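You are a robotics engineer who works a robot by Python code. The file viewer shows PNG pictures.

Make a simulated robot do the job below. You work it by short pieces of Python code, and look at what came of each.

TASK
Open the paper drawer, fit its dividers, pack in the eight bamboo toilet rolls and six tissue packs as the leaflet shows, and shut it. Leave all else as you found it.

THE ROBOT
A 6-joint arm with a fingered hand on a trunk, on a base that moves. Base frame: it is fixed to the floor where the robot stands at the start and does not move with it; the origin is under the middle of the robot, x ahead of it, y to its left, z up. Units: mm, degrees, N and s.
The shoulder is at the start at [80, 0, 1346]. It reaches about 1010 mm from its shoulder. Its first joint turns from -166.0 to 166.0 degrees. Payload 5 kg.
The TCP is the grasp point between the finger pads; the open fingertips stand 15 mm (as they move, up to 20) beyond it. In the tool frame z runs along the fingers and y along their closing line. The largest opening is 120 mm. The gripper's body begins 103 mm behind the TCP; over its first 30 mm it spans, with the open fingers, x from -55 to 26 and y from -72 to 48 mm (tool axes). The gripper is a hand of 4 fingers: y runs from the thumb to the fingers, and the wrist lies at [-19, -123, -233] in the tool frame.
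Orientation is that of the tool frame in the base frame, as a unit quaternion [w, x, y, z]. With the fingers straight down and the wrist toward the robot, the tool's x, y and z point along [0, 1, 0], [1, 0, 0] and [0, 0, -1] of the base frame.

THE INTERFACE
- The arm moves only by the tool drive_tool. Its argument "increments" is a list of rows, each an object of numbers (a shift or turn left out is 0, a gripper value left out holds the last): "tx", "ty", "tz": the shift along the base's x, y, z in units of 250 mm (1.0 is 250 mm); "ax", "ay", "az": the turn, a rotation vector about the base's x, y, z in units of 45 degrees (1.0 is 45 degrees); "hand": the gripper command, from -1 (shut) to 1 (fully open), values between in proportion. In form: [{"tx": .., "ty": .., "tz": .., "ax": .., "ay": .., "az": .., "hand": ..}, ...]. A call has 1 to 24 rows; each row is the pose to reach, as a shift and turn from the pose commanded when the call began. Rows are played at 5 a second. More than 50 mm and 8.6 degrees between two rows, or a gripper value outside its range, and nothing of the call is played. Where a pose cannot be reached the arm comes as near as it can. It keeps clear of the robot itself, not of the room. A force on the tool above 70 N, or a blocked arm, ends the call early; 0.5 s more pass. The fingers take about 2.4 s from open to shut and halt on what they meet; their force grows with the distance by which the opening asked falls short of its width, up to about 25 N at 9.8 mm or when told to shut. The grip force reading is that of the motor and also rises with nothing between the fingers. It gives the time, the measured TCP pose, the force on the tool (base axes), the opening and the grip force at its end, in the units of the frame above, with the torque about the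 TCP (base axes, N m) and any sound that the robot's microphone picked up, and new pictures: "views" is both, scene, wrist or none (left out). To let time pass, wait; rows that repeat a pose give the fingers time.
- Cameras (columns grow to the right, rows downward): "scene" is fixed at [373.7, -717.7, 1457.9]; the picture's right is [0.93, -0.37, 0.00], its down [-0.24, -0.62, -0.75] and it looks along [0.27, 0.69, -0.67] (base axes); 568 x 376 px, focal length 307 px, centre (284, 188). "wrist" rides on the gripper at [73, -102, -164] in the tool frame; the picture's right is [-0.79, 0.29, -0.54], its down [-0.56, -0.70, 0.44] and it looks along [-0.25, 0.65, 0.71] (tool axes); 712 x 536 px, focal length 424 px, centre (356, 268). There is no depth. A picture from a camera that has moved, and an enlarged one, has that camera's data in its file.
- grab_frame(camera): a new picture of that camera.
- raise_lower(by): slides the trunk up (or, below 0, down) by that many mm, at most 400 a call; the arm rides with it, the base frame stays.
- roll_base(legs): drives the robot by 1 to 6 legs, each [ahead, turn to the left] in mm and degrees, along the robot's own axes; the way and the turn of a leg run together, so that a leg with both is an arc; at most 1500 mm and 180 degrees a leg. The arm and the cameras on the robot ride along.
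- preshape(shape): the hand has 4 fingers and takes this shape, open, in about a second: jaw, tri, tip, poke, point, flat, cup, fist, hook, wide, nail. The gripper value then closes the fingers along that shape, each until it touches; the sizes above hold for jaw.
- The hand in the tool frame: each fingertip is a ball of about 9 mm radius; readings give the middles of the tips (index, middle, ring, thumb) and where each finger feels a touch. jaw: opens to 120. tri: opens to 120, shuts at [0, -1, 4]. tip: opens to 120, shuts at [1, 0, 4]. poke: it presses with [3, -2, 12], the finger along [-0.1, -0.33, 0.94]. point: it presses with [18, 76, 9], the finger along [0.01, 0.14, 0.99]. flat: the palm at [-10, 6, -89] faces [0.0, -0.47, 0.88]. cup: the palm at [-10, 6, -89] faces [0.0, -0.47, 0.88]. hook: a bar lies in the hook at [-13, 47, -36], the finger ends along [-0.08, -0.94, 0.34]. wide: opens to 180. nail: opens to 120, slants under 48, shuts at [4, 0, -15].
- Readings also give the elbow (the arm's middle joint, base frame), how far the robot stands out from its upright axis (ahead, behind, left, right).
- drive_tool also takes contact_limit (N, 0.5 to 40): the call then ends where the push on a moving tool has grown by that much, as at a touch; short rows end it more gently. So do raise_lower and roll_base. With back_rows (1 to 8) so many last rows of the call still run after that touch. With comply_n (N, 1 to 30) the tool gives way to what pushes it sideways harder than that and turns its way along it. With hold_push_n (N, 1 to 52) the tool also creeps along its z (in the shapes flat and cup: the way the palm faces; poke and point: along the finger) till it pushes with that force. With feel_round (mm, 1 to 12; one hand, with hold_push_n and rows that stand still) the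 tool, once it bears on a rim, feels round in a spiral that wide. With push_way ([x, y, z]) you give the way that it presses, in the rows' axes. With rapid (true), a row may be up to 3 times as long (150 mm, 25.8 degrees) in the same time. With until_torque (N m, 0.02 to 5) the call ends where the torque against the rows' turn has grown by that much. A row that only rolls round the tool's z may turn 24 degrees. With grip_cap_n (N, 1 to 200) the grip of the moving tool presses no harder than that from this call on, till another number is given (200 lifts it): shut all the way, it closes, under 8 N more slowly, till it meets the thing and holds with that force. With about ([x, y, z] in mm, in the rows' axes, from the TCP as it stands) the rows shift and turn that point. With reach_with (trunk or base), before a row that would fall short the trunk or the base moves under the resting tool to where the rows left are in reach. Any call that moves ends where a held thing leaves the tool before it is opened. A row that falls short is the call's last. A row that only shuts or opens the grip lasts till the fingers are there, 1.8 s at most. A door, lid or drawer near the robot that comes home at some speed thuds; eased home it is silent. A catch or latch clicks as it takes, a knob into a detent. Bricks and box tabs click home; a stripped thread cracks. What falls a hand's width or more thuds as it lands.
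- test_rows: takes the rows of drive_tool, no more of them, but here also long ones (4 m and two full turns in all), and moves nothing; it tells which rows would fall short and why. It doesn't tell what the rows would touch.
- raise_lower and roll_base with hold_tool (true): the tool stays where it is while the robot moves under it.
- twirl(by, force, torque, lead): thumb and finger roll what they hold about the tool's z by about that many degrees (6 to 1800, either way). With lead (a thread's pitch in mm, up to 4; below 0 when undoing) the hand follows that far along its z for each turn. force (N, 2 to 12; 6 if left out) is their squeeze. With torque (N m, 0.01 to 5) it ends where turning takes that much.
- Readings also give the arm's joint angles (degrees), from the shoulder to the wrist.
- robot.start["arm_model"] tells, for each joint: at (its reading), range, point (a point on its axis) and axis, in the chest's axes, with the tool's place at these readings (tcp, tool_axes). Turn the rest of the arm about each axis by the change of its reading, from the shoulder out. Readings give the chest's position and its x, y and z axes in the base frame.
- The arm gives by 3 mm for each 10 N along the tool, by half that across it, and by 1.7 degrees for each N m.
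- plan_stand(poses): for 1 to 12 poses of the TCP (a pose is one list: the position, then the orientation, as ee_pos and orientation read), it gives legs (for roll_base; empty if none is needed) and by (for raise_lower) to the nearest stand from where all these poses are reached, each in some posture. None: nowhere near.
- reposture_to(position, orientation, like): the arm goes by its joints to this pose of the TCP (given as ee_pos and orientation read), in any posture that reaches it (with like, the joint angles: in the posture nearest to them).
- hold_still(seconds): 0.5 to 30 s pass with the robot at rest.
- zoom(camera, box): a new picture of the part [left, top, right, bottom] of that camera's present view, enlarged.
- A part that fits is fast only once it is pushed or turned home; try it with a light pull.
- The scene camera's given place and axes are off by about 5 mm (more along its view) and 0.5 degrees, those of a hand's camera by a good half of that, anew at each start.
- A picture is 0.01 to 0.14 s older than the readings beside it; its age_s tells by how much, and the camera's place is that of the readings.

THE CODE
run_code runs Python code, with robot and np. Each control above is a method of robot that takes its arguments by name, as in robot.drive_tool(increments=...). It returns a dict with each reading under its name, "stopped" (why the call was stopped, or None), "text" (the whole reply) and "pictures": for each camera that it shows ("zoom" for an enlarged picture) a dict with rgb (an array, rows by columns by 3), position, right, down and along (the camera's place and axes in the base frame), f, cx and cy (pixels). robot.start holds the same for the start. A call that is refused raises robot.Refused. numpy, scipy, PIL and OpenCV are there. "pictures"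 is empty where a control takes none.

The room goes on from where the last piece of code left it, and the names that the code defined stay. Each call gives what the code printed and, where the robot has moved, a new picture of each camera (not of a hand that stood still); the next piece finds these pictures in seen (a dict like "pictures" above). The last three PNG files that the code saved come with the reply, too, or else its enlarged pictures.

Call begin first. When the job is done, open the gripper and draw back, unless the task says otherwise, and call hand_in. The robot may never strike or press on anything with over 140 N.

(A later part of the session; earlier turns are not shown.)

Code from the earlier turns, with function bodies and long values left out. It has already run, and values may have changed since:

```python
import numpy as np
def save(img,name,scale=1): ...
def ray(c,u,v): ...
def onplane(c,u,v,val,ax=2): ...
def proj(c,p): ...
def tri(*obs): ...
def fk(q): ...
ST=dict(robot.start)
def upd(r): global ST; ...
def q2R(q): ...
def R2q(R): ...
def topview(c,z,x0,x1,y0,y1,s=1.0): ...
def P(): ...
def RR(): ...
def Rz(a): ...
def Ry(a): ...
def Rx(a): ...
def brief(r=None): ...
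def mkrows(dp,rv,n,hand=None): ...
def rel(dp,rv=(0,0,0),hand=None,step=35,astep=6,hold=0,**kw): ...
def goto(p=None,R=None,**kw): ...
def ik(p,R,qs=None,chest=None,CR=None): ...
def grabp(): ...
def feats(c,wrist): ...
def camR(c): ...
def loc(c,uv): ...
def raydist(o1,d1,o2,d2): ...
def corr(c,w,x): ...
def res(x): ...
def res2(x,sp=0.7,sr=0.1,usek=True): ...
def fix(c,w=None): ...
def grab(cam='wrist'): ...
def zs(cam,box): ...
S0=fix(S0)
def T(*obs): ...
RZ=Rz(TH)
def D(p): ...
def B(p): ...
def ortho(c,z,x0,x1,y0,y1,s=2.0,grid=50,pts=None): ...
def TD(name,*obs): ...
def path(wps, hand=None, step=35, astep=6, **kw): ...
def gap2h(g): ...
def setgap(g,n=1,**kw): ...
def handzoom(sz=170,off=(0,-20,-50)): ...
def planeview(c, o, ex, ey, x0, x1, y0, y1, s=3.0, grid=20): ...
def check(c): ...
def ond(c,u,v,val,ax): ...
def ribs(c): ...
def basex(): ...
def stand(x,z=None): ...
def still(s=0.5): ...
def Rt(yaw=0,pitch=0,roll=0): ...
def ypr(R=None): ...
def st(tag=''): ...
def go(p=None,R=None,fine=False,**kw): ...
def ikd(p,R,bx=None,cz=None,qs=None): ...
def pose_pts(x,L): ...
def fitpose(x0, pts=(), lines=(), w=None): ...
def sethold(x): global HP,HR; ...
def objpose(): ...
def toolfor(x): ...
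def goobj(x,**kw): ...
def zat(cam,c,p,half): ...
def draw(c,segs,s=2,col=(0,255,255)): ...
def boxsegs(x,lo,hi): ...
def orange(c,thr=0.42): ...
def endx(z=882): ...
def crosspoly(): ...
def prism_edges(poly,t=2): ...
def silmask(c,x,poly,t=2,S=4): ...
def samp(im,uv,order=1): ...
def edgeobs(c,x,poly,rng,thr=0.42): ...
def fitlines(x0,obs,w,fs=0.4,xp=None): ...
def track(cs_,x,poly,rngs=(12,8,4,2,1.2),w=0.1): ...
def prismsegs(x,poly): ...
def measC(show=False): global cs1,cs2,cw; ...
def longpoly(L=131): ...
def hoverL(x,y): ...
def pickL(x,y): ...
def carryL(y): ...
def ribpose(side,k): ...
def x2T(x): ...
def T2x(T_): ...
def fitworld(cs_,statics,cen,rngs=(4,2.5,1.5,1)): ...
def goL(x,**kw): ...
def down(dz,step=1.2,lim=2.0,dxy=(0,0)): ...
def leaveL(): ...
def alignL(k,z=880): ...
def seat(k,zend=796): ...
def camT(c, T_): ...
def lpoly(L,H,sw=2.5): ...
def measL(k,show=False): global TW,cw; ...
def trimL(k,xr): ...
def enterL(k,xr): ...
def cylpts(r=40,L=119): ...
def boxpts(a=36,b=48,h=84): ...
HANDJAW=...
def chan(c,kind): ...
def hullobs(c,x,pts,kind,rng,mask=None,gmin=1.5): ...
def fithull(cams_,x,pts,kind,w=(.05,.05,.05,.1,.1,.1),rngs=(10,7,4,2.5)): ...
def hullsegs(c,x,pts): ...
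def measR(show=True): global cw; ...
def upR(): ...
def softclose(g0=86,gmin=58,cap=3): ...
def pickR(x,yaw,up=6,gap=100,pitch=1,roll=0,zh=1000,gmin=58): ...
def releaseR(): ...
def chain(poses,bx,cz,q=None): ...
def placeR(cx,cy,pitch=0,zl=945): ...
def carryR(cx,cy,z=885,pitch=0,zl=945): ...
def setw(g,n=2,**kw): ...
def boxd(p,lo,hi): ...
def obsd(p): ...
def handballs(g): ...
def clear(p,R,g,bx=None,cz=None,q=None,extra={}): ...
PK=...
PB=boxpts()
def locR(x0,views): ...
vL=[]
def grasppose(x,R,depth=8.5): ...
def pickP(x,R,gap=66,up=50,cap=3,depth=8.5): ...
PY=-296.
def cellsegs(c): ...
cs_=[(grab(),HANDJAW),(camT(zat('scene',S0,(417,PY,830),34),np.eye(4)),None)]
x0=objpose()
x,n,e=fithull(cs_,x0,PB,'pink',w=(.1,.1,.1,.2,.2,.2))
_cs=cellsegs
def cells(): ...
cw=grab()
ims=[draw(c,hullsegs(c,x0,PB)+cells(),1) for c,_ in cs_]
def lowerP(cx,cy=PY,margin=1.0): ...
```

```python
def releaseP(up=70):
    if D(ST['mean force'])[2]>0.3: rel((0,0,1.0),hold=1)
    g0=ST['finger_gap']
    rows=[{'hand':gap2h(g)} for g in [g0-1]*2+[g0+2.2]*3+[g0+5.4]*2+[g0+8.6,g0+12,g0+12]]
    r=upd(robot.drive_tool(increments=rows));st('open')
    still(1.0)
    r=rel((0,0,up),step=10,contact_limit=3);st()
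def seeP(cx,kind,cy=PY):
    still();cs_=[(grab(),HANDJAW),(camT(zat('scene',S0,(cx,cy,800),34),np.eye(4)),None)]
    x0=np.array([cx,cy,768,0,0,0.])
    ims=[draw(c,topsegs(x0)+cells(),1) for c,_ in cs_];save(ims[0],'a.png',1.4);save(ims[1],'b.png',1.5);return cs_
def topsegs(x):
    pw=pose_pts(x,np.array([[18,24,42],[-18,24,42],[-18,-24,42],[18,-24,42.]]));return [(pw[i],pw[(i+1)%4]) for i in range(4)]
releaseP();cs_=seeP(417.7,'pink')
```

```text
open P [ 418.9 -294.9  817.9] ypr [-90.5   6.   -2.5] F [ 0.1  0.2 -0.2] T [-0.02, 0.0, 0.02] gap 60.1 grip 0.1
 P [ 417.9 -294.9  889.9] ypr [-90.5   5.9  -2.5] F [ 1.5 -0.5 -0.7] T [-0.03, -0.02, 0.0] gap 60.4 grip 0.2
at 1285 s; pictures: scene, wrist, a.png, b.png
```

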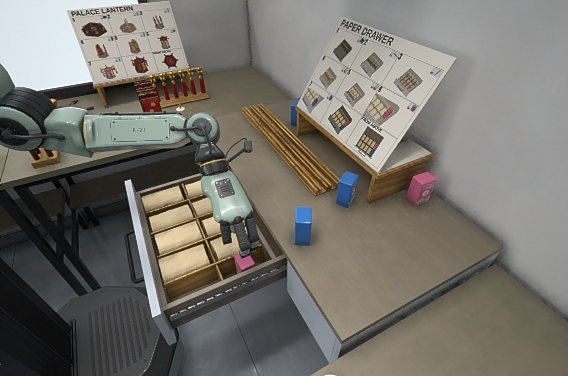

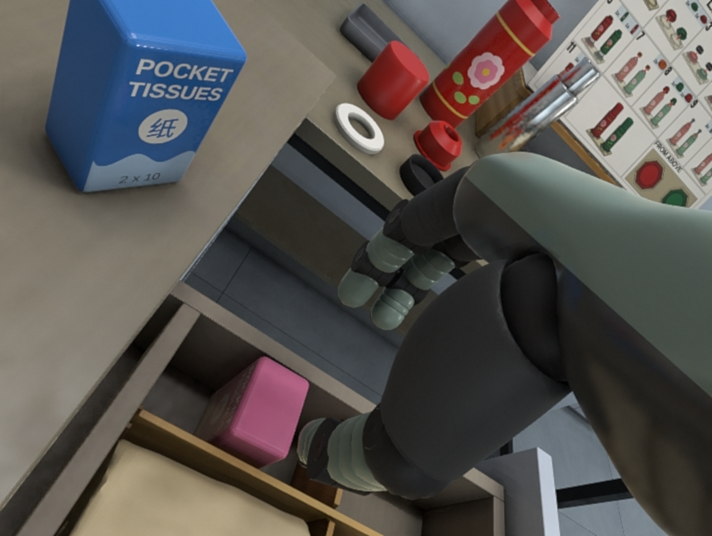

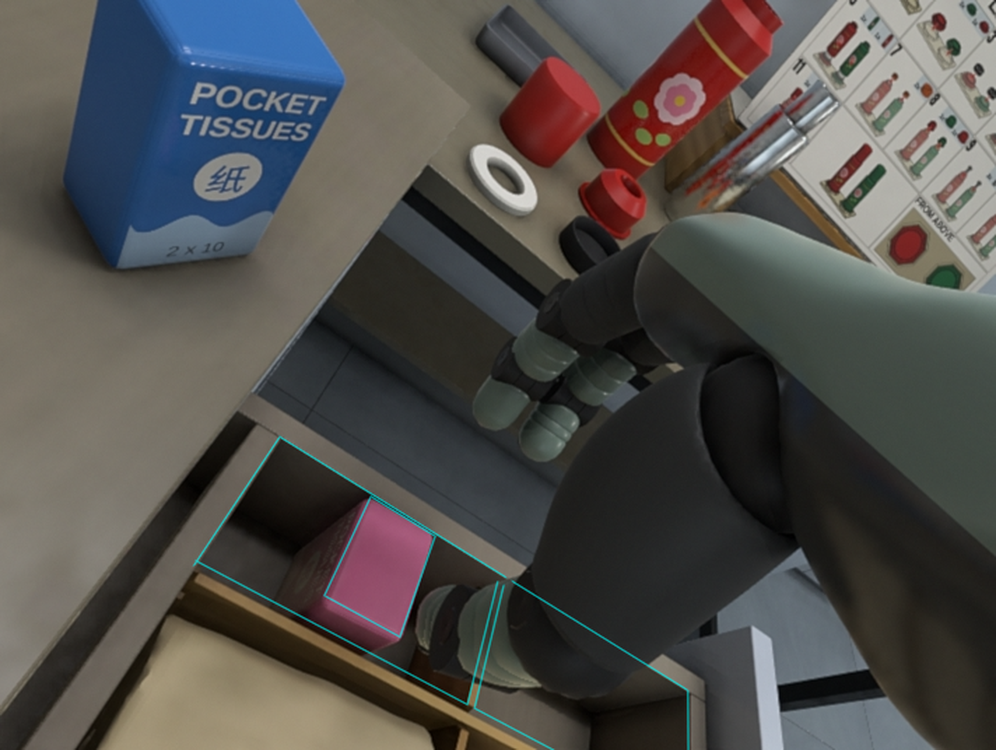

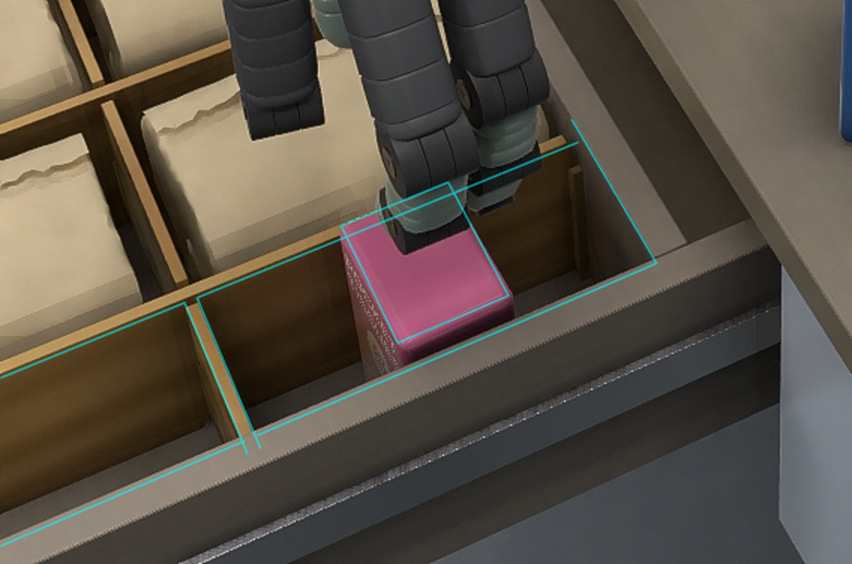

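```python
x=PK['pR']
for pit,rol in [(6,0),(6,8),(10,8),(10,12),(14,12),(6,14)]:
    R=Rt(x[3]-90,pit,rol);clear(grasppose(x,R),R,62,148,1450,[35,50,0,50,10,-70,-30],extra={'bM':PK['bM']})
x=PK['pL']
for pit,rol in [(6,-8),(6,-14),(10,-14),(10,-20),(14,-20),(6,-24)]:
    R=Rt(x[3]-90,pit,rol);clear(grasppose(x,R),R,62,148,1450,[-15,50,0,50,-10,-70,30],extra={'bL':PK['bL']})
x=PK['bL']
for pit,rol in [(6,0),(6,-8),(6,-14),(0,-14),(10,-14)]:
    R=Rt(x[3]+90,pit,rol);clear(grasppose(x,R),R,62,148,1450,[-15,50,0,50,-10,-70,30])
```

```text
[ 916. -362.  937.] [-2.4  6.  -0. ] [ 36.5  46.3   0.   43.3  27.  -54.7 -41.7] 0.0 {'leaf': (7, 'palm'), 'shelf': (16, 'fing'), 'wall': (7, 'fing')}
[ 916. -363.  935.] [-2.4  6.   8. ] [ 38.8  53.    0.   28.7  36.8 -53.7 -47.7] 0.0 {'leaf': (15, 'cam'), 'shelf': (17, 'fing'), 'wall': (7, 'fing')}
[ 915. -363.  933.] [-2.4 10.   8. ] [ 39.5  49.4   0.   33.8  40.5 -53.  -50.1] 0.0 {'leaf': (20, 'cam'), 'shelf': (17, 'fing'), 'wall': (11, 'fing')}
[ 915. -363.  932.] [-2.4 10.  12. ] [ 40.6  55.3   0.   20.9  47.1 -51.2 -56.3] 0.0 {'leaf': (21, 'cam'), 'shelf': (17, 'fing'), 'wall': (12, 'fing')}
[ 915. -363.  930.] [-2.4 14.  12. ] [ 41.3  51.4   0.   26.6  50.8 -51.2 -58.8] 0.0 {'leaf': (25, 'cam'), 'shelf': (17, 'fing'), 'wall': (16, 'fing')}
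[ 916. -364.  934.] [-2.4  6.  14. ] [ 40.2  60.4   0.   11.9  45.8 -50.1 -55.6] 5.9 {'leaf': (17, 'cam'), 'shelf': (17, 'fing'), 'wall': (8, 'fing')}
[919. 150. 935.] [-16.3   6.   -8. ] [-18.4  31.7   0.   69.9 -31.3 -70.6  35.9] 0.0 {'leaf': (31, 'palm'), 'shelf': (9, 'ring'), 'wall': (1, 'fing'), 'bL': (6, 'thumb')}
[920. 150. 934.] [-16.3   6.  -14. ] [-20.3  34.2   0.   64.9 -36.7 -72.4  36.7] 0.0 {'leaf': (46, 'palm'), 'shelf': (14, 'ring'), 'wall': (-1, 'fing'), 'bL': (7, 'thumb')}
[919. 150. 931.] [-16.3  10.  -14. ] [-21.2  32.1   0.   66.4 -40.2 -69.8  39.5] 0.0 {'leaf': (46, 'palm'), 'shelf': (15, 'ring'), 'wall': (3, 'fing'), 'bL': (6, 'thumb')}
[919. 151. 930.] [-16.3  10.  -20. ] [-23.   35.    0.   60.3 -45.5 -71.7  40.9] 0.0 {'leaf': (59, 'palm'), 'shelf': (17, 'fing'), 'wall': (1, 'fing'), 'bL': (8, 'thumb')}
[919. 151. 928.] [-16.3  14.  -20. ] [-23.8  33.1   0.   61.2 -49.3 -69.5  44.4] 0.0 {'leaf': (58, 'palm'), 'shelf': (17, 'fing'), 'wall': (5, 'fing'), 'bL': (7, 'thumb')}
[920. 151. 932.] [-16.3   6.  -24. ] [-23.2  39.2   0.   53.8 -45.4 -74.6  38.9] 0.0 {'shelf': (17, 'fing'), 'wall': (-3, 'fing'), 'bL': (10, 'thumb')}
[830. 161. 937.] [33.4  6.   0. ] [ -5.6  17.7   0.   92.6  18.8 -71.4 -26.3] 0.0 {'leaf': (-8, 'palm'), 'shelf': (23, 'thumb')}
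[830. 161. 935.] [33.4  6.  -8. ] [ -9.1  15.7   0.   95.3  10.2 -68.5 -25.4] 0.0 {'leaf': (10, 'palm'), 'shelf': (26, 'thumb')}
[830. 162. 934.] [ 33.4   6.  -14. ] [-11.9  14.4   0.   96.5   3.4 -66.1 -24.4] 0.0 {'leaf': (23, 'palm'), 'shelf': (28, 'thumb')}
[830. 162. 937.] [ 33.4  -0.  -14. ] [-12.9  18.1   0.   94.2   1.  -73.1 -23.9] 0.0 {'leaf': (26, 'palm'), 'shelf': (29, 'thumb')}
[829. 162. 931.] [ 33.4  10.  -14. ] [-11.3  12.    0.   97.6   5.2 -61.  -24.9] 0.0 {'leaf': (22, 'palm'), 'shelf': (28, 'thumb')}
at 1285 s; pictures: none, as the robot has not moved
```

```python
go((400,-330,1050),Rt(-60,0,0),step=25,astep=7);go((400,-400,1050),Rt(-30,0,0),step=25,astep=7)
stand(146)
upd(robot.raise_lower(by=float(1430-ST['chest position'][2]),hold_tool=True));st();print(basex(),ST['joint angles'])
VW=[((800,-450,1020),Rt(-50,-5,5)),((850,-440,1000),Rt(-75,-12,15)),((860,-420,1010),Rt(-15,8,10)),((900,-375,1000),Rt(-2.4,14,10))]
q=ST['joint angles']
for p,R in VW: q=clear(p,R,62,basex(),None,q,extra={k:PK[k] for k in ('pR','bM')})
```

```text
P [ 681.9 -394.3 1050.1] ypr [-30.3  -0.1   0.3] F [0.2 0.7 0.7] T [-0.01, 0.01, 0.01] gap 60.4 grip 0.1
155.85751985013954 [48.2, 25.8, 0.0, 107.0, 10.2, -97.0, -12.2]
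[ 800 -450 1020] [-50.  -5.   5.] [ 41.9  40.9   0.   74.4  -1.  -83.   11. ] 0.0 {}
[ 850 -440 1000] [-75. -12.  15.] [ 38.4  45.6   0.   62.   -5.8 -79.8  43.8] 0.0 {'leaf': (28, 'cam')}
[ 860 -420 1010] [-15.   8.  10.] [ 45.1  42.7   0.   63.5  29.4 -70.4 -27.1] 0.0 {}
[ 900 -375 1000] [-2.4 14.  10. ] [ 42.8  44.5   0.   55.5  40.5 -66.5 -42.1] 0.0 {'leaf': (42, 'palm'), 'shelf': (40, 'thumb'), 'wall': (31, 'fing'), 'pR': (43, 'thumb')}
at 1293 s; pictures: scene, wrist
```

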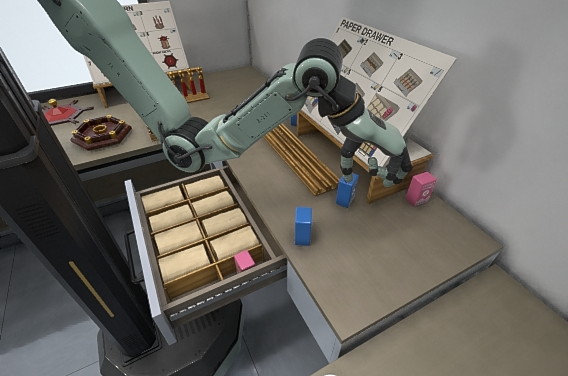

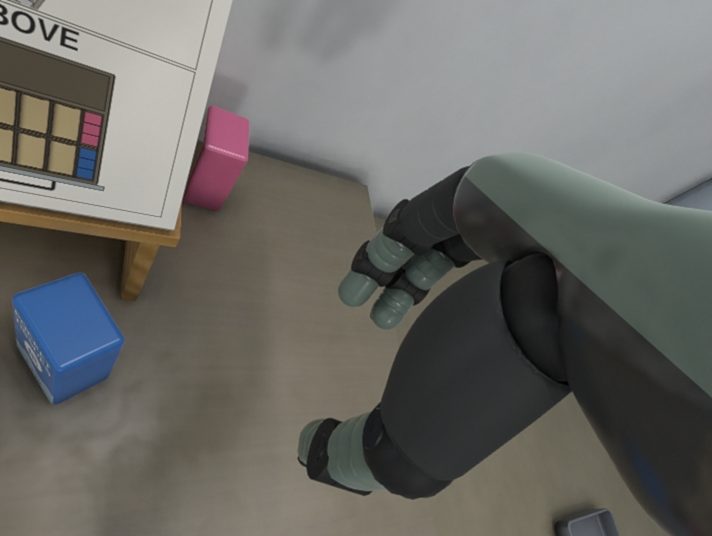

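```python
VW=[((800,-450,1020),Rt(-45,-5,5)),((855,-430,1005),Rt(-15,8,10)),((900,-378,1000),Rt(-2.4,14,10))]
vP=[(grab(),HANDJAW)]
for p,R in VW:
    go(p,R,step=20,astep=6);still();vP.append((grab(),HANDJAW))
cs_=vP+[(camT(zat('scene',S0,PK['pR'][:3],22),np.eye(4)),None)]
x,n,e=fithull(cs_,PK['pR'],PB,'pink',w=(.05,.05,.3,.05,50,50));print(PK['pR'],x,n,e);PK['pR']=x
ims=[draw(c,hullsegs(c,x,PB),1) for c,_ in cs_]
save(np.hstack(ims[1:3]),'a.png');save(ims[3],'b.png');save(ims[4],'c.png',1.5)
```

```text
[ 916.1 -362.4  903.3   87.6   -0.    -0. ] [ 914.8 -371.9  903.4   85.3    0.     0. ] 232 0.45
at 1299 s; pictures: scene, wrist, a.png, b.png, c.png
```

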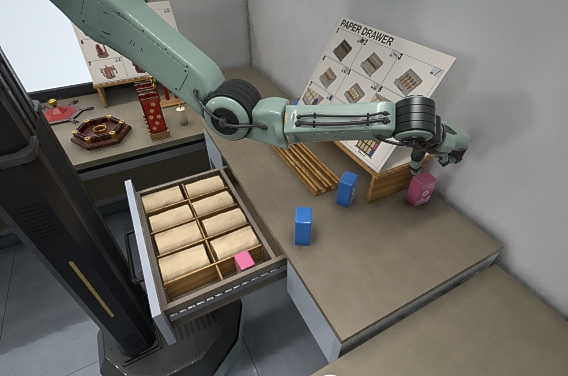

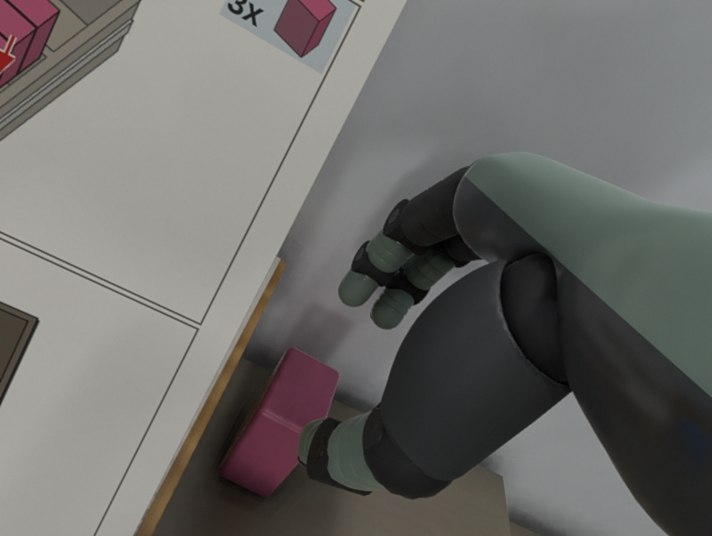

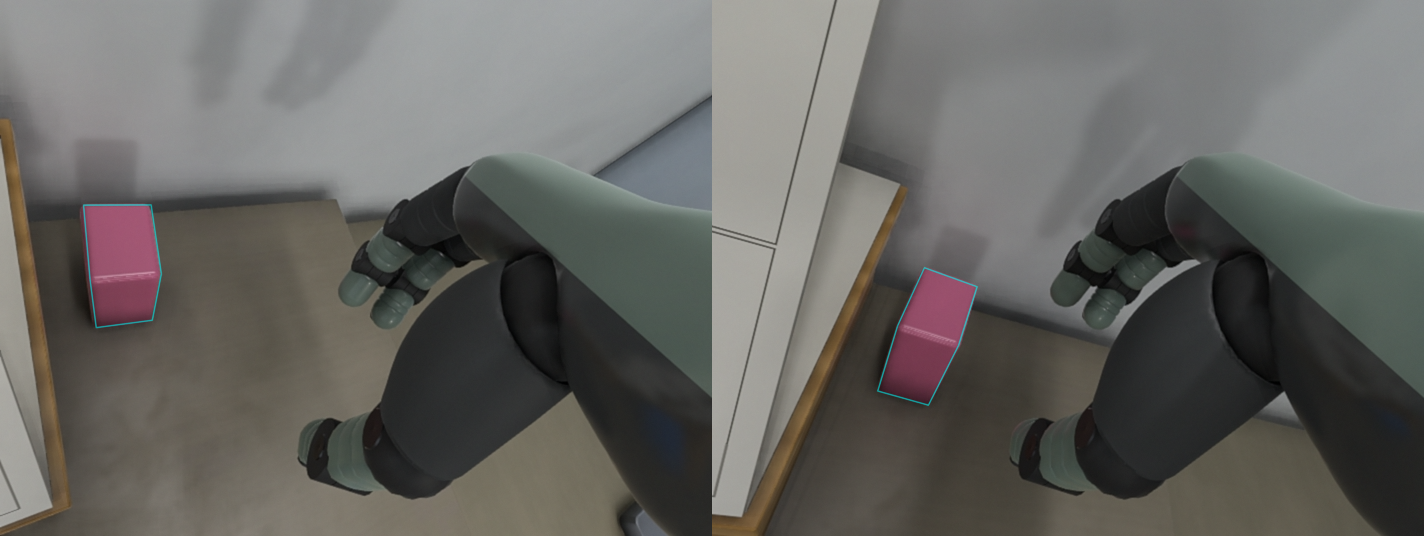

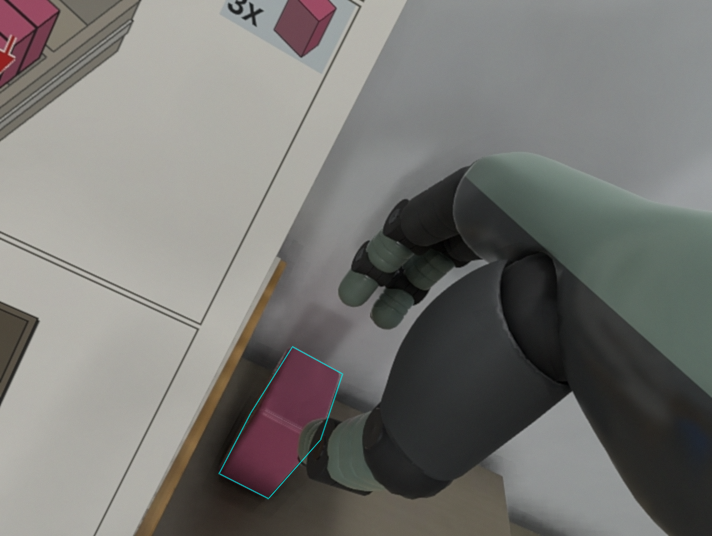

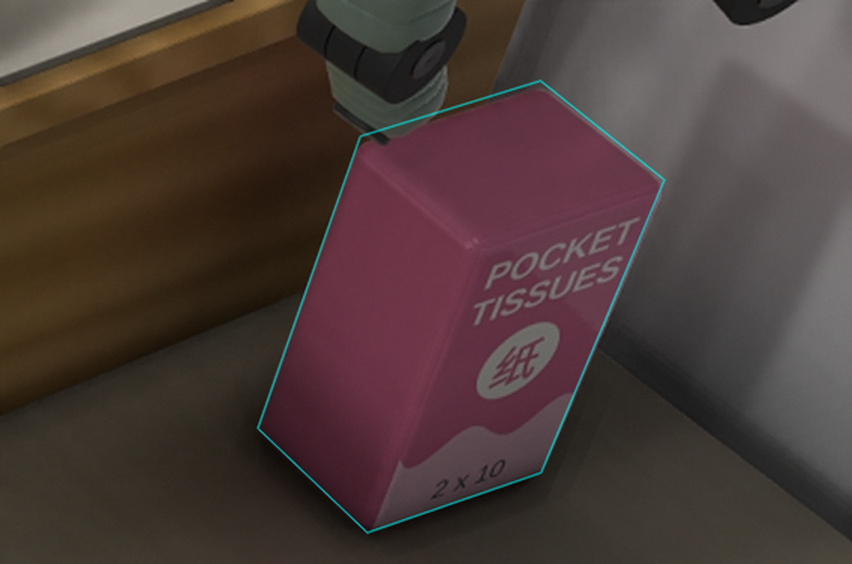

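```python
x=PK['pR'];R=Rt(x[3]-90,10,6)
clear(grasppose(x,R,7.5),R,62,basex(),None,ST['joint angles'],extra={'bM':PK['bM']})
pickP(x,R,gap=62,up=45,depth=7.5)
save(zat('scene',S0,(x[0],x[1],930),24)['rgb'],'b.png',1.5)
```

```text
[ 914. -372.  934.] [-4.7 10.   6. ] [ 39.6  45.7   0.   44.6  34.9 -56.1 -43. ] 0.0 {'leaf': (18, 'cam'), 'shelf': (28, 'fing'), 'wall': (12, 'fing')}
down P [ 914.2 -373.2  932.7] ypr [-4.8  9.5  6.1] F [ 0.1 -0.  -0.1] T [0.01, -0.02, 0.02] gap 61.4 grip 0.1
closed at cmd 44 P [ 914.2 -373.2  932.7] ypr [-4.8  9.5  6.1] F [ 0.4 -0.   0.4] T [0.0, 0.04, 0.01] gap 49.0 grip 2.8
    [33.5, 33.9, -7.4, -35.3]
lifted P [ 915.8 -373.6  940.5] ypr [-4.8  9.5  6.1] F [ 0.2 -0.1 -0.2] T [0.03, 0.01, -0.02] gap 49.0 grip 2.8
at 1316 s; pictures: scene, wrist, b.png
```

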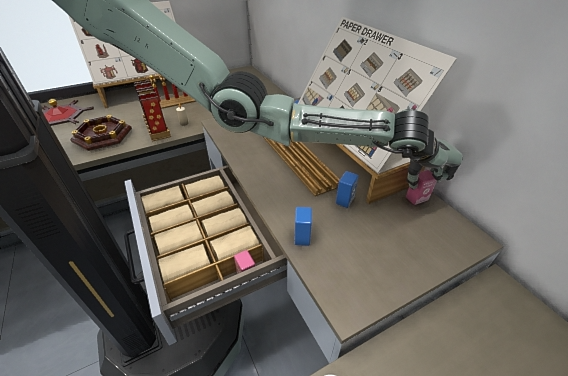

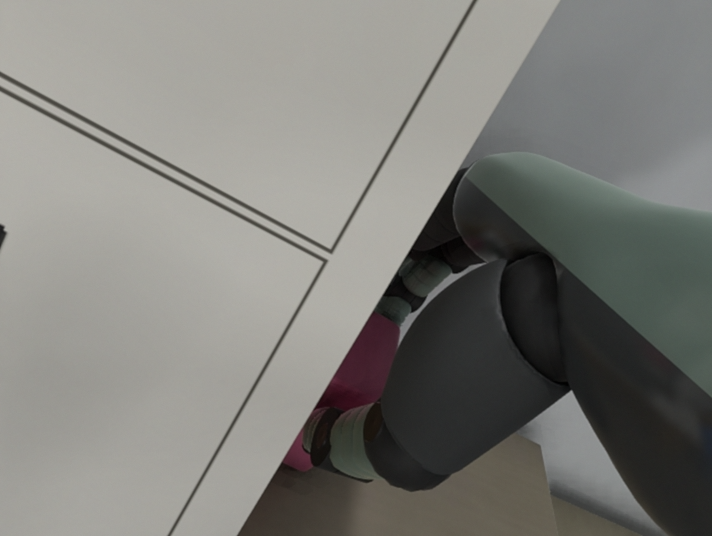

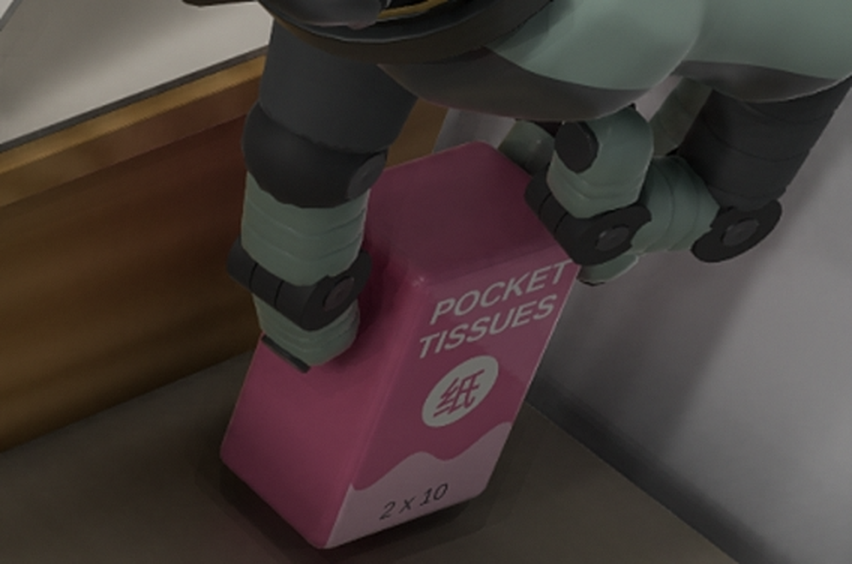

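```python
go((895,-395,965),None,step=8);go((830,-435,1010),None,step=15);go((750,-440,1030),None,step=20)
stand(-130)
upd(robot.raise_lower(by=float(1552-ST['chest position'][2]),hold_tool=True));st();print(basex(),ST['joint angles'])
goobj([430,-400,980,40,0,0],step=15,astep=5);goobj([430,-330,940,0,0,0],step=15,astep=5)
def aimP(cx,kind,z=868):
    goobj([cx,PY,z,0,0,0],step=10,fine=True);st()
    cs_=[(grab(),HANDJAW),(camT(zat('scene',S0,(cx,PY,845),34),np.eye(4)),None)]
    x0=objpose();x,n,e=fithull(cs_,x0,PB,kind,w=(.1,.1,.1,.2,.2,.2),rngs=(7,4,2.5));print(x0,x,n,e)
    ims=[draw(c,hullsegs(c,x,PB)+cells(),1) for c,_ in cs_];save(ims[0][200:,100:560],'a.png',2.2);save(ims[1],'b.png',1.8);return x
xh=aimP(460,'pink')
```

```text
P [ 457.5 -447.3 1029.1] ypr [-4.9  9.7  6.1] F [ 0.7  0.8 -0.7] T [0.02, 0.06, 0.01] gap 49.8 grip 3.4
-136.44137081534888 [54.6, 32.4, 0.0, 64.7, 39.5, -70.9, -51.5]
 P [ 457.1 -297.7  898.8] ypr [-90.3   9.5   6.1] F [-0.5 -0.1 -0.4] T [0.01, -0.0, -0.01] gap 49.9 grip 3.0
[ 458.4 -298.2  867.6   -0.2   -0.    -0. ] [ 459.1 -295.5  868.2    1.7    1.6   -1.2] 49 0.26
at 1334 s; pictures: scene, wrist, a.png, b.png
```

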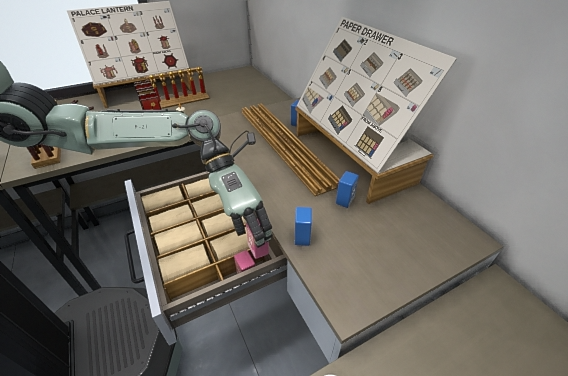

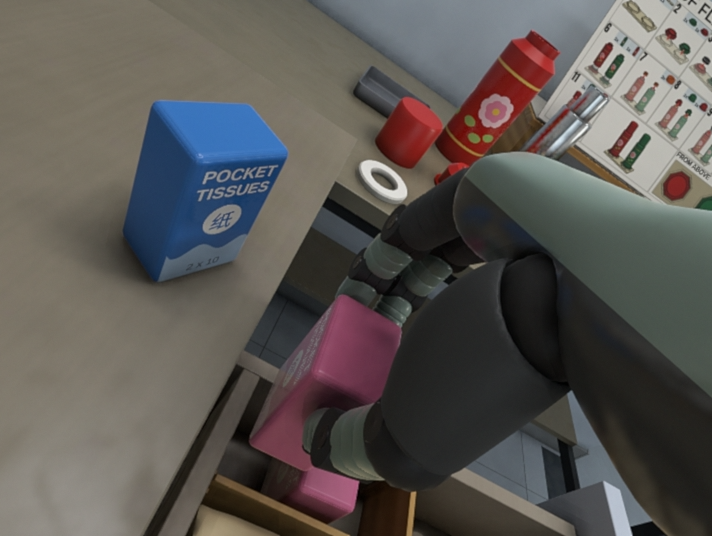

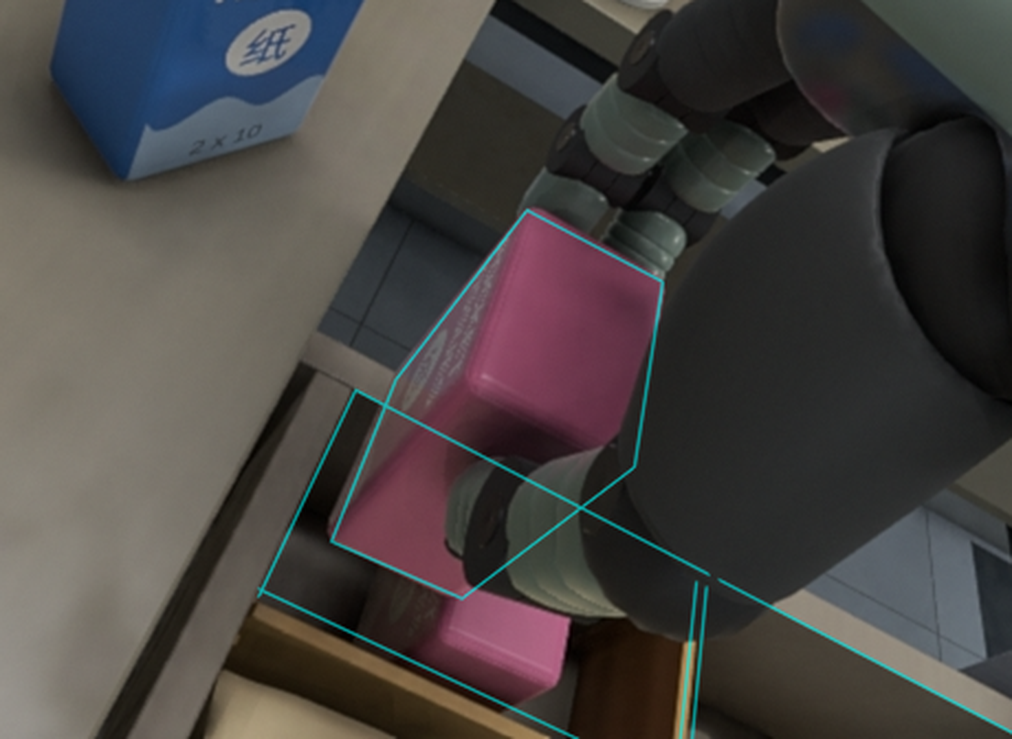

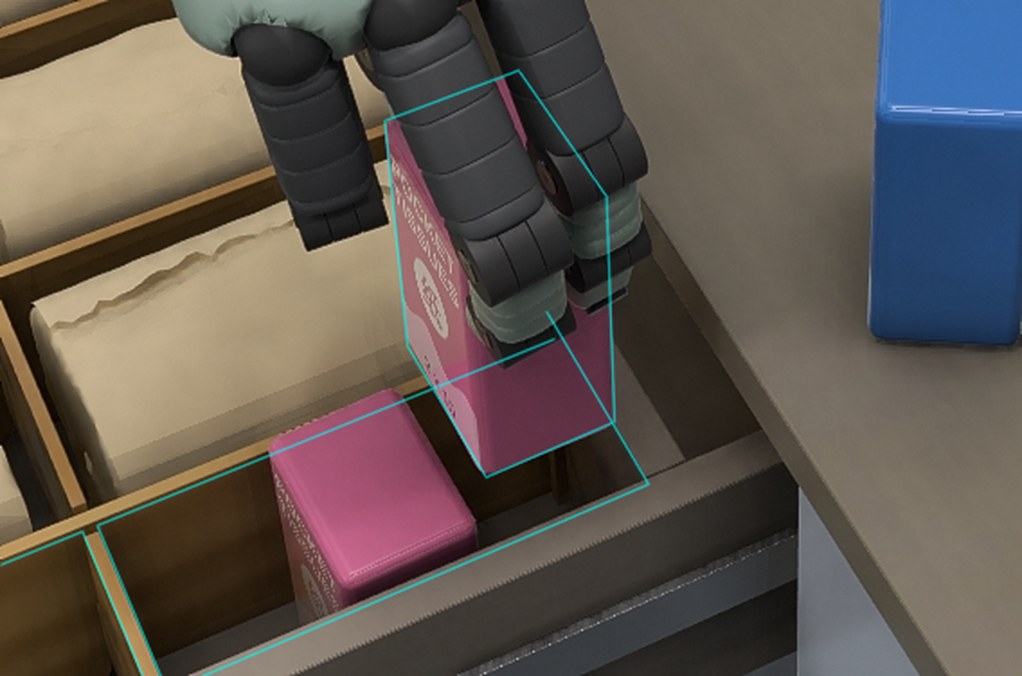

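```python
sethold(np.array([459.1,-296.2,868,1.2,0.8,-0.8]))
def lowerP(cx,cy=PY,margin=3.5):
    p,R=toolfor(np.array([cx,cy,859,0,0,0.]));Rd=RZ.T@R
    go(p,R,step=5)
    for i in range(3):
        still()
        if np.abs(D(P())-p)[:2].max()<1.0: break
        go(p,R,hold=1)
    dz=-1e9
    for t in [ST['fingertips'][i] for i in (0,1,3)]:
        w=p+Rd@np.array(t);lim=(803 if w[1]<cy else 796.5)+9+margin
        dz=max(dz,lim-w[2])
    pe=p+[0,0,dz]
    for pt in (p+[0,0,-28],pe+[0,0,8],pe):
        r=go(pt,R,step=2.5,contact_limit=1.5);still()
        if r['stopped']: break
    st();print('target',pe,'pack',objpose(),'bottom over floor',round(objpose()[2]-42-726,1))
    save(zat('scene',S0,(cx,cy,800),34)['rgb'],'b.png',1.5)
    return not r['stopped']
lowerP(459.7)
```

```text
P [ 457.8 -296.7  816.5] ypr [-91.5   8.8   7. ] F [-0.4  0.4 -0.1] T [0.04, -0.01, 0.0] gap 49.9 grip 2.9
target [ 457.2 -297.8  817.2] pack [ 460.3 -294.9  785.8    0.2   -0.1   -0.1] bottom over floor 17.8
at 1345 s; pictures: scene, wrist, b.png
```

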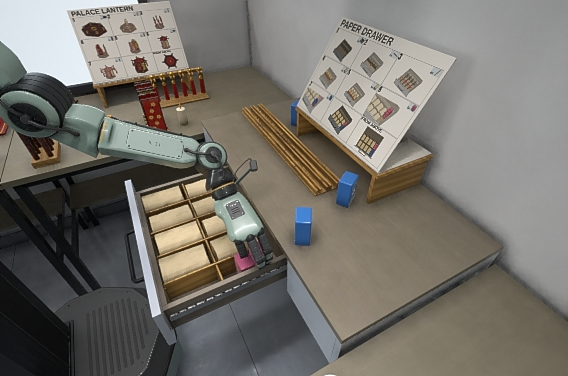

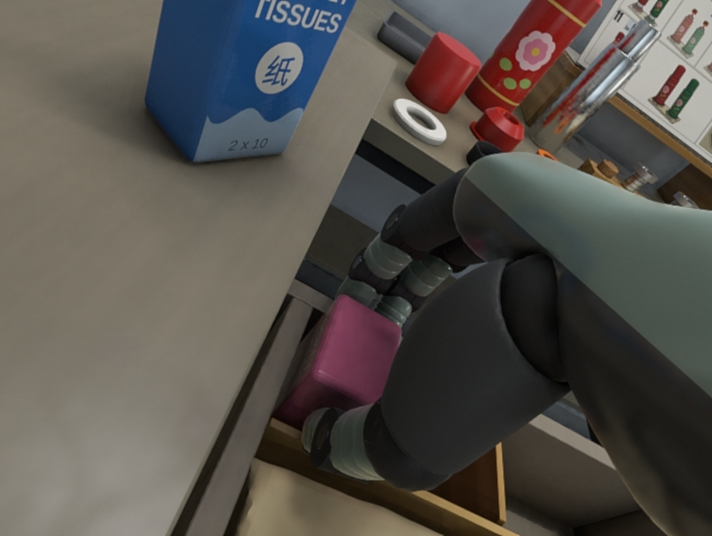

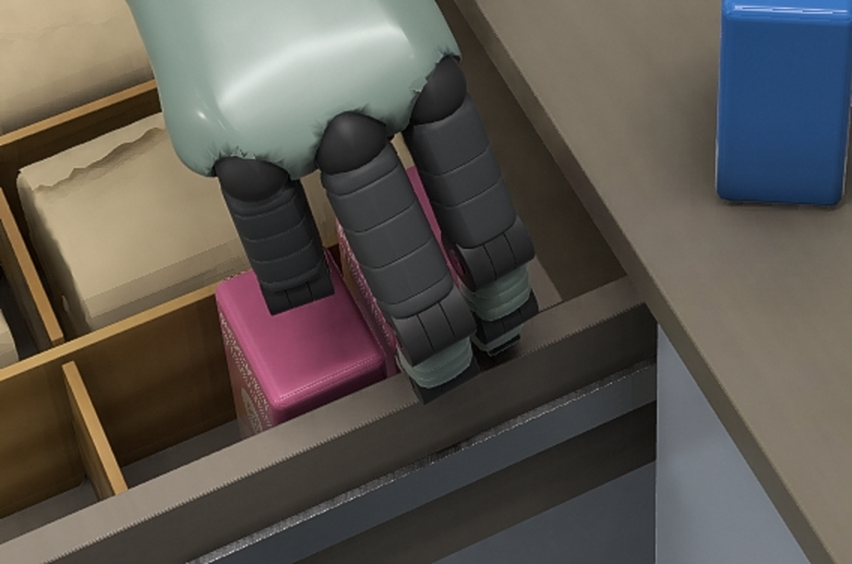

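```python
releaseP(80);cs_=seeP(459.7,'pink')
```

```text
open P [ 457.9 -296.7  816.6] ypr [-91.5   8.8   7. ] F [-0.   0.  -0.1] T [0.02, 0.01, -0.01] gap 61.0 grip 0.2
 P [ 457.8 -297.4  897.8] ypr [-91.5   8.8   7.1] F [ 0.1  0.8 -0.6] T [-0.0, -0.01, -0.01] gap 61.0 grip 0.0
at 1353 s; pictures: scene, wrist, a.png, b.png
```

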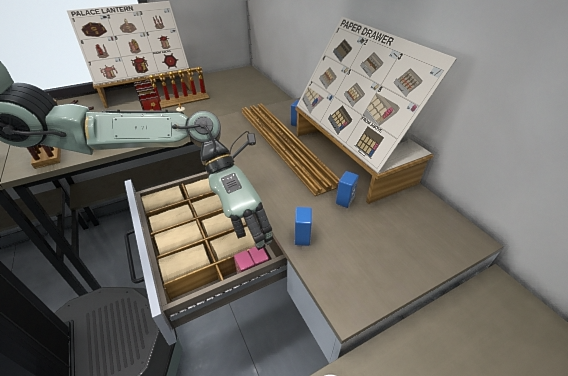

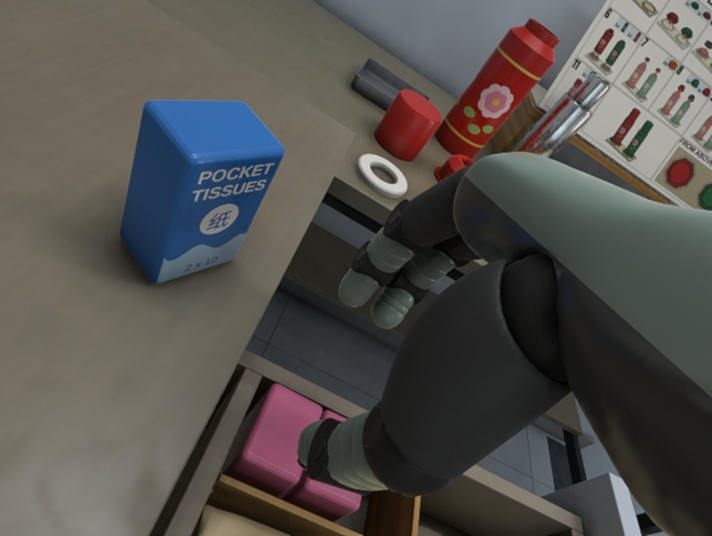

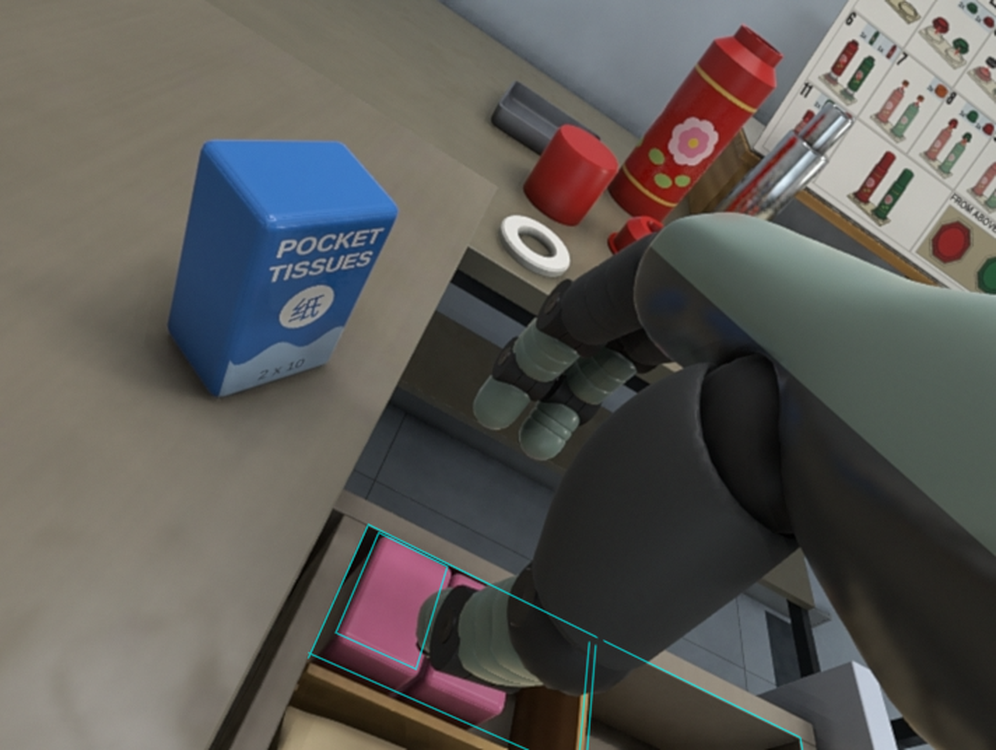

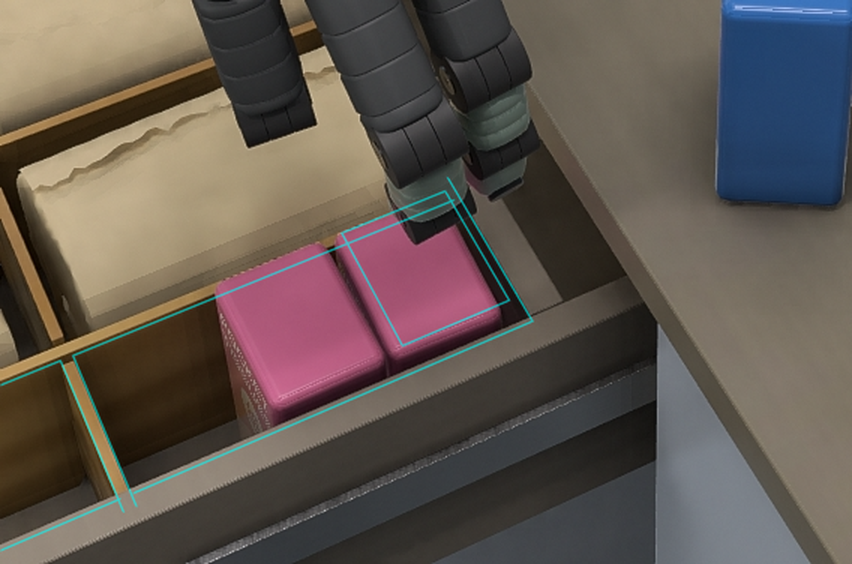

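```python
go((430,-250,1040),Rt(-60,0,0),step=25,astep=7);go((410,220,1060),Rt(-16,0,-5),step=30,astep=7)
stand(143)
upd(robot.raise_lower(by=float(1450-ST['chest position'][2]),hold_tool=True));st();print(basex(),ST['joint angles'])
VW=[((800,230,1030),Rt(-25,0,-10)),((860,215,1010),Rt(-16,8,-14)),((905,165,1000),Rt(-16,12,-14))]
q=ST['joint angles']
for p,R in VW: q=clear(p,R,60,basex(),None,q,extra={k:PK[k] for k in ('pL','bL')})
vP=[]
for p,R in VW[:2]:
    go(p,R,step=20,astep=6);still();vP.append((grab(),HANDJAW))
x,n,e=fithull(vP+vL,PK['pL'],PB,'pink',w=(.05,.05,.3,.05,50,50));print(PK['pL'],x,n,e);PK['pL']=x
x,n,e=fithull(vP+vL,PK['bL'],PB,'blue',w=(.05,.05,.3,.05,50,50));print(PK['bL'],x,n,e);PK['bL']=x
ims=[draw(c,hullsegs(c,PK['pL'],PB)+hullsegs(c,PK['bL'],PB),1) for c,_ in vP]
save(np.hstack(ims),'a.png')
```

```text
P [ 684.8  226.2 1061.9] ypr [-16.    0.2  -4.9] F [-0.5 -0.9  1.3] T [0.01, 0.02, 0.01] gap 60.9 grip 0.1
141.75158159729384 [-35.6, 18.9, 0.0, 117.3, -33.9, -111.0, 31.2]
[ 800  230 1030] [-25.  -0. -10.] [ -30.8   32.1    0.    87.8  -36.3 -101.9   39.8] 0.0 {}
[ 860  215 1010] [-16.   8. -14.] [-28.9  32.4   0.   79.8 -39.8 -86.1  35.1] 0.0 {}
[ 905  165 1000] [-16.  12. -14.] [-23.4  32.7   0.   75.7 -40.5 -77.   34.9] 0.0 {'leaf': (41, 'palm'), 'shelf': (45, 'fing'), 'wall': (19, 'fing'), 'pL': (44, 'thumb'), 'bL': (37, 'thumb')}
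[919.8 148.9 905.2  73.7   0.   -0. ] [920.2 149.1 903.4  75.7   0.   -0. ] 86 0.54
[830.6 161.1 903.6 -56.6   0.   -0. ] [830.9 161.1 902.4 -56.3   0.   -0. ] 167 0.48
at 1367 s; pictures: scene, wrist, a.png
```

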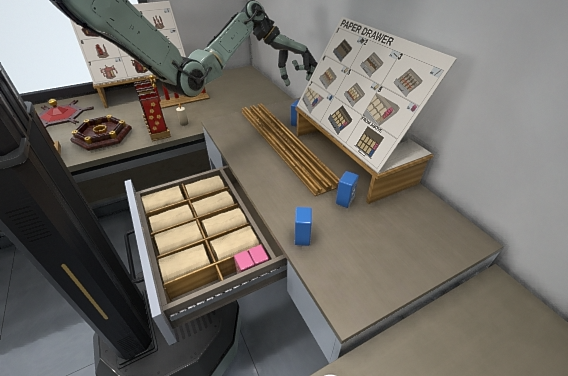

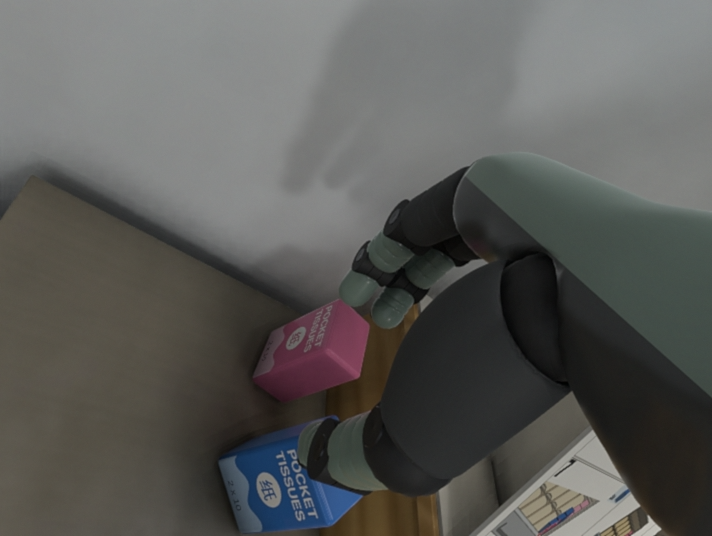

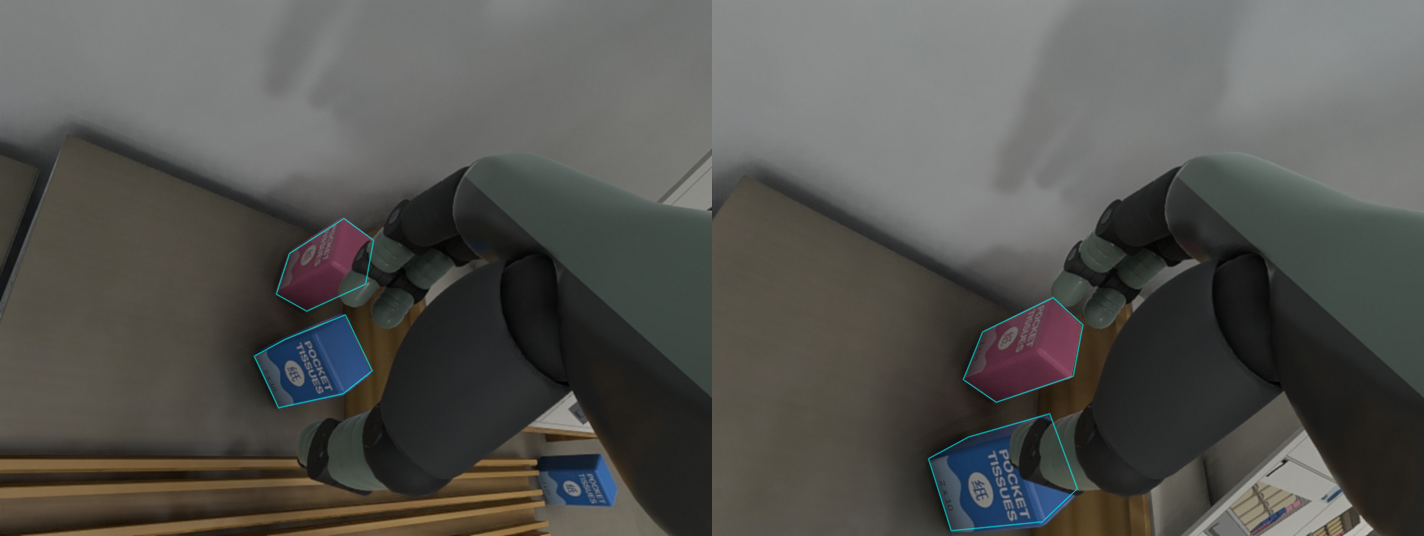

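```python
x=PK['pL'];R=Rt(x[3]-90,14,-12);p=grasppose(x,R,7.5)
clear(p,R,59,basex(),None,ST['joint angles'],extra={'bL':PK['bL']})
go(p+[-25,15,60],R,step=15,hand=gap2h(59));still()
r=go(p+[0,0,45],R,step=4,contact_limit=1.5);still();st();assert not r['stopped']
go(p+[0,0,32],R,step=4,contact_limit=1.5);still();st();print(p)
c=grab();save(draw(c,hullsegs(c,PK['pL'],PB)+hullsegs(c,PK['bL'],PB),1),'a.png',1.4)
```

```text
[919. 150. 931.] [-14.3  14.  -12. ] [-21.   30.1   0.   67.5 -41.1 -64.   40.7] 0.0 {'leaf': (39, 'palm'), 'shelf': (15, 'ring'), 'wall': (8, 'fing'), 'bL': (4, 'thumb')}
 P [919.3 150.3 973.7] ypr [-14.   13.9 -12.2] F [ 0.  -0.1  0.4] T [0.01, -0.0, 0.04] gap 59.4 grip 0.1
 P [918.3 150.5 964.2] ypr [-14.6  13.8 -12.2] F [-0.   0.2 -0.3] T [0.04, -0.0, 0.02] gap 59.4 grip 0.1
[919.4 150.2 930.5]
at 1373 s; pictures: scene, wrist, a.png
```

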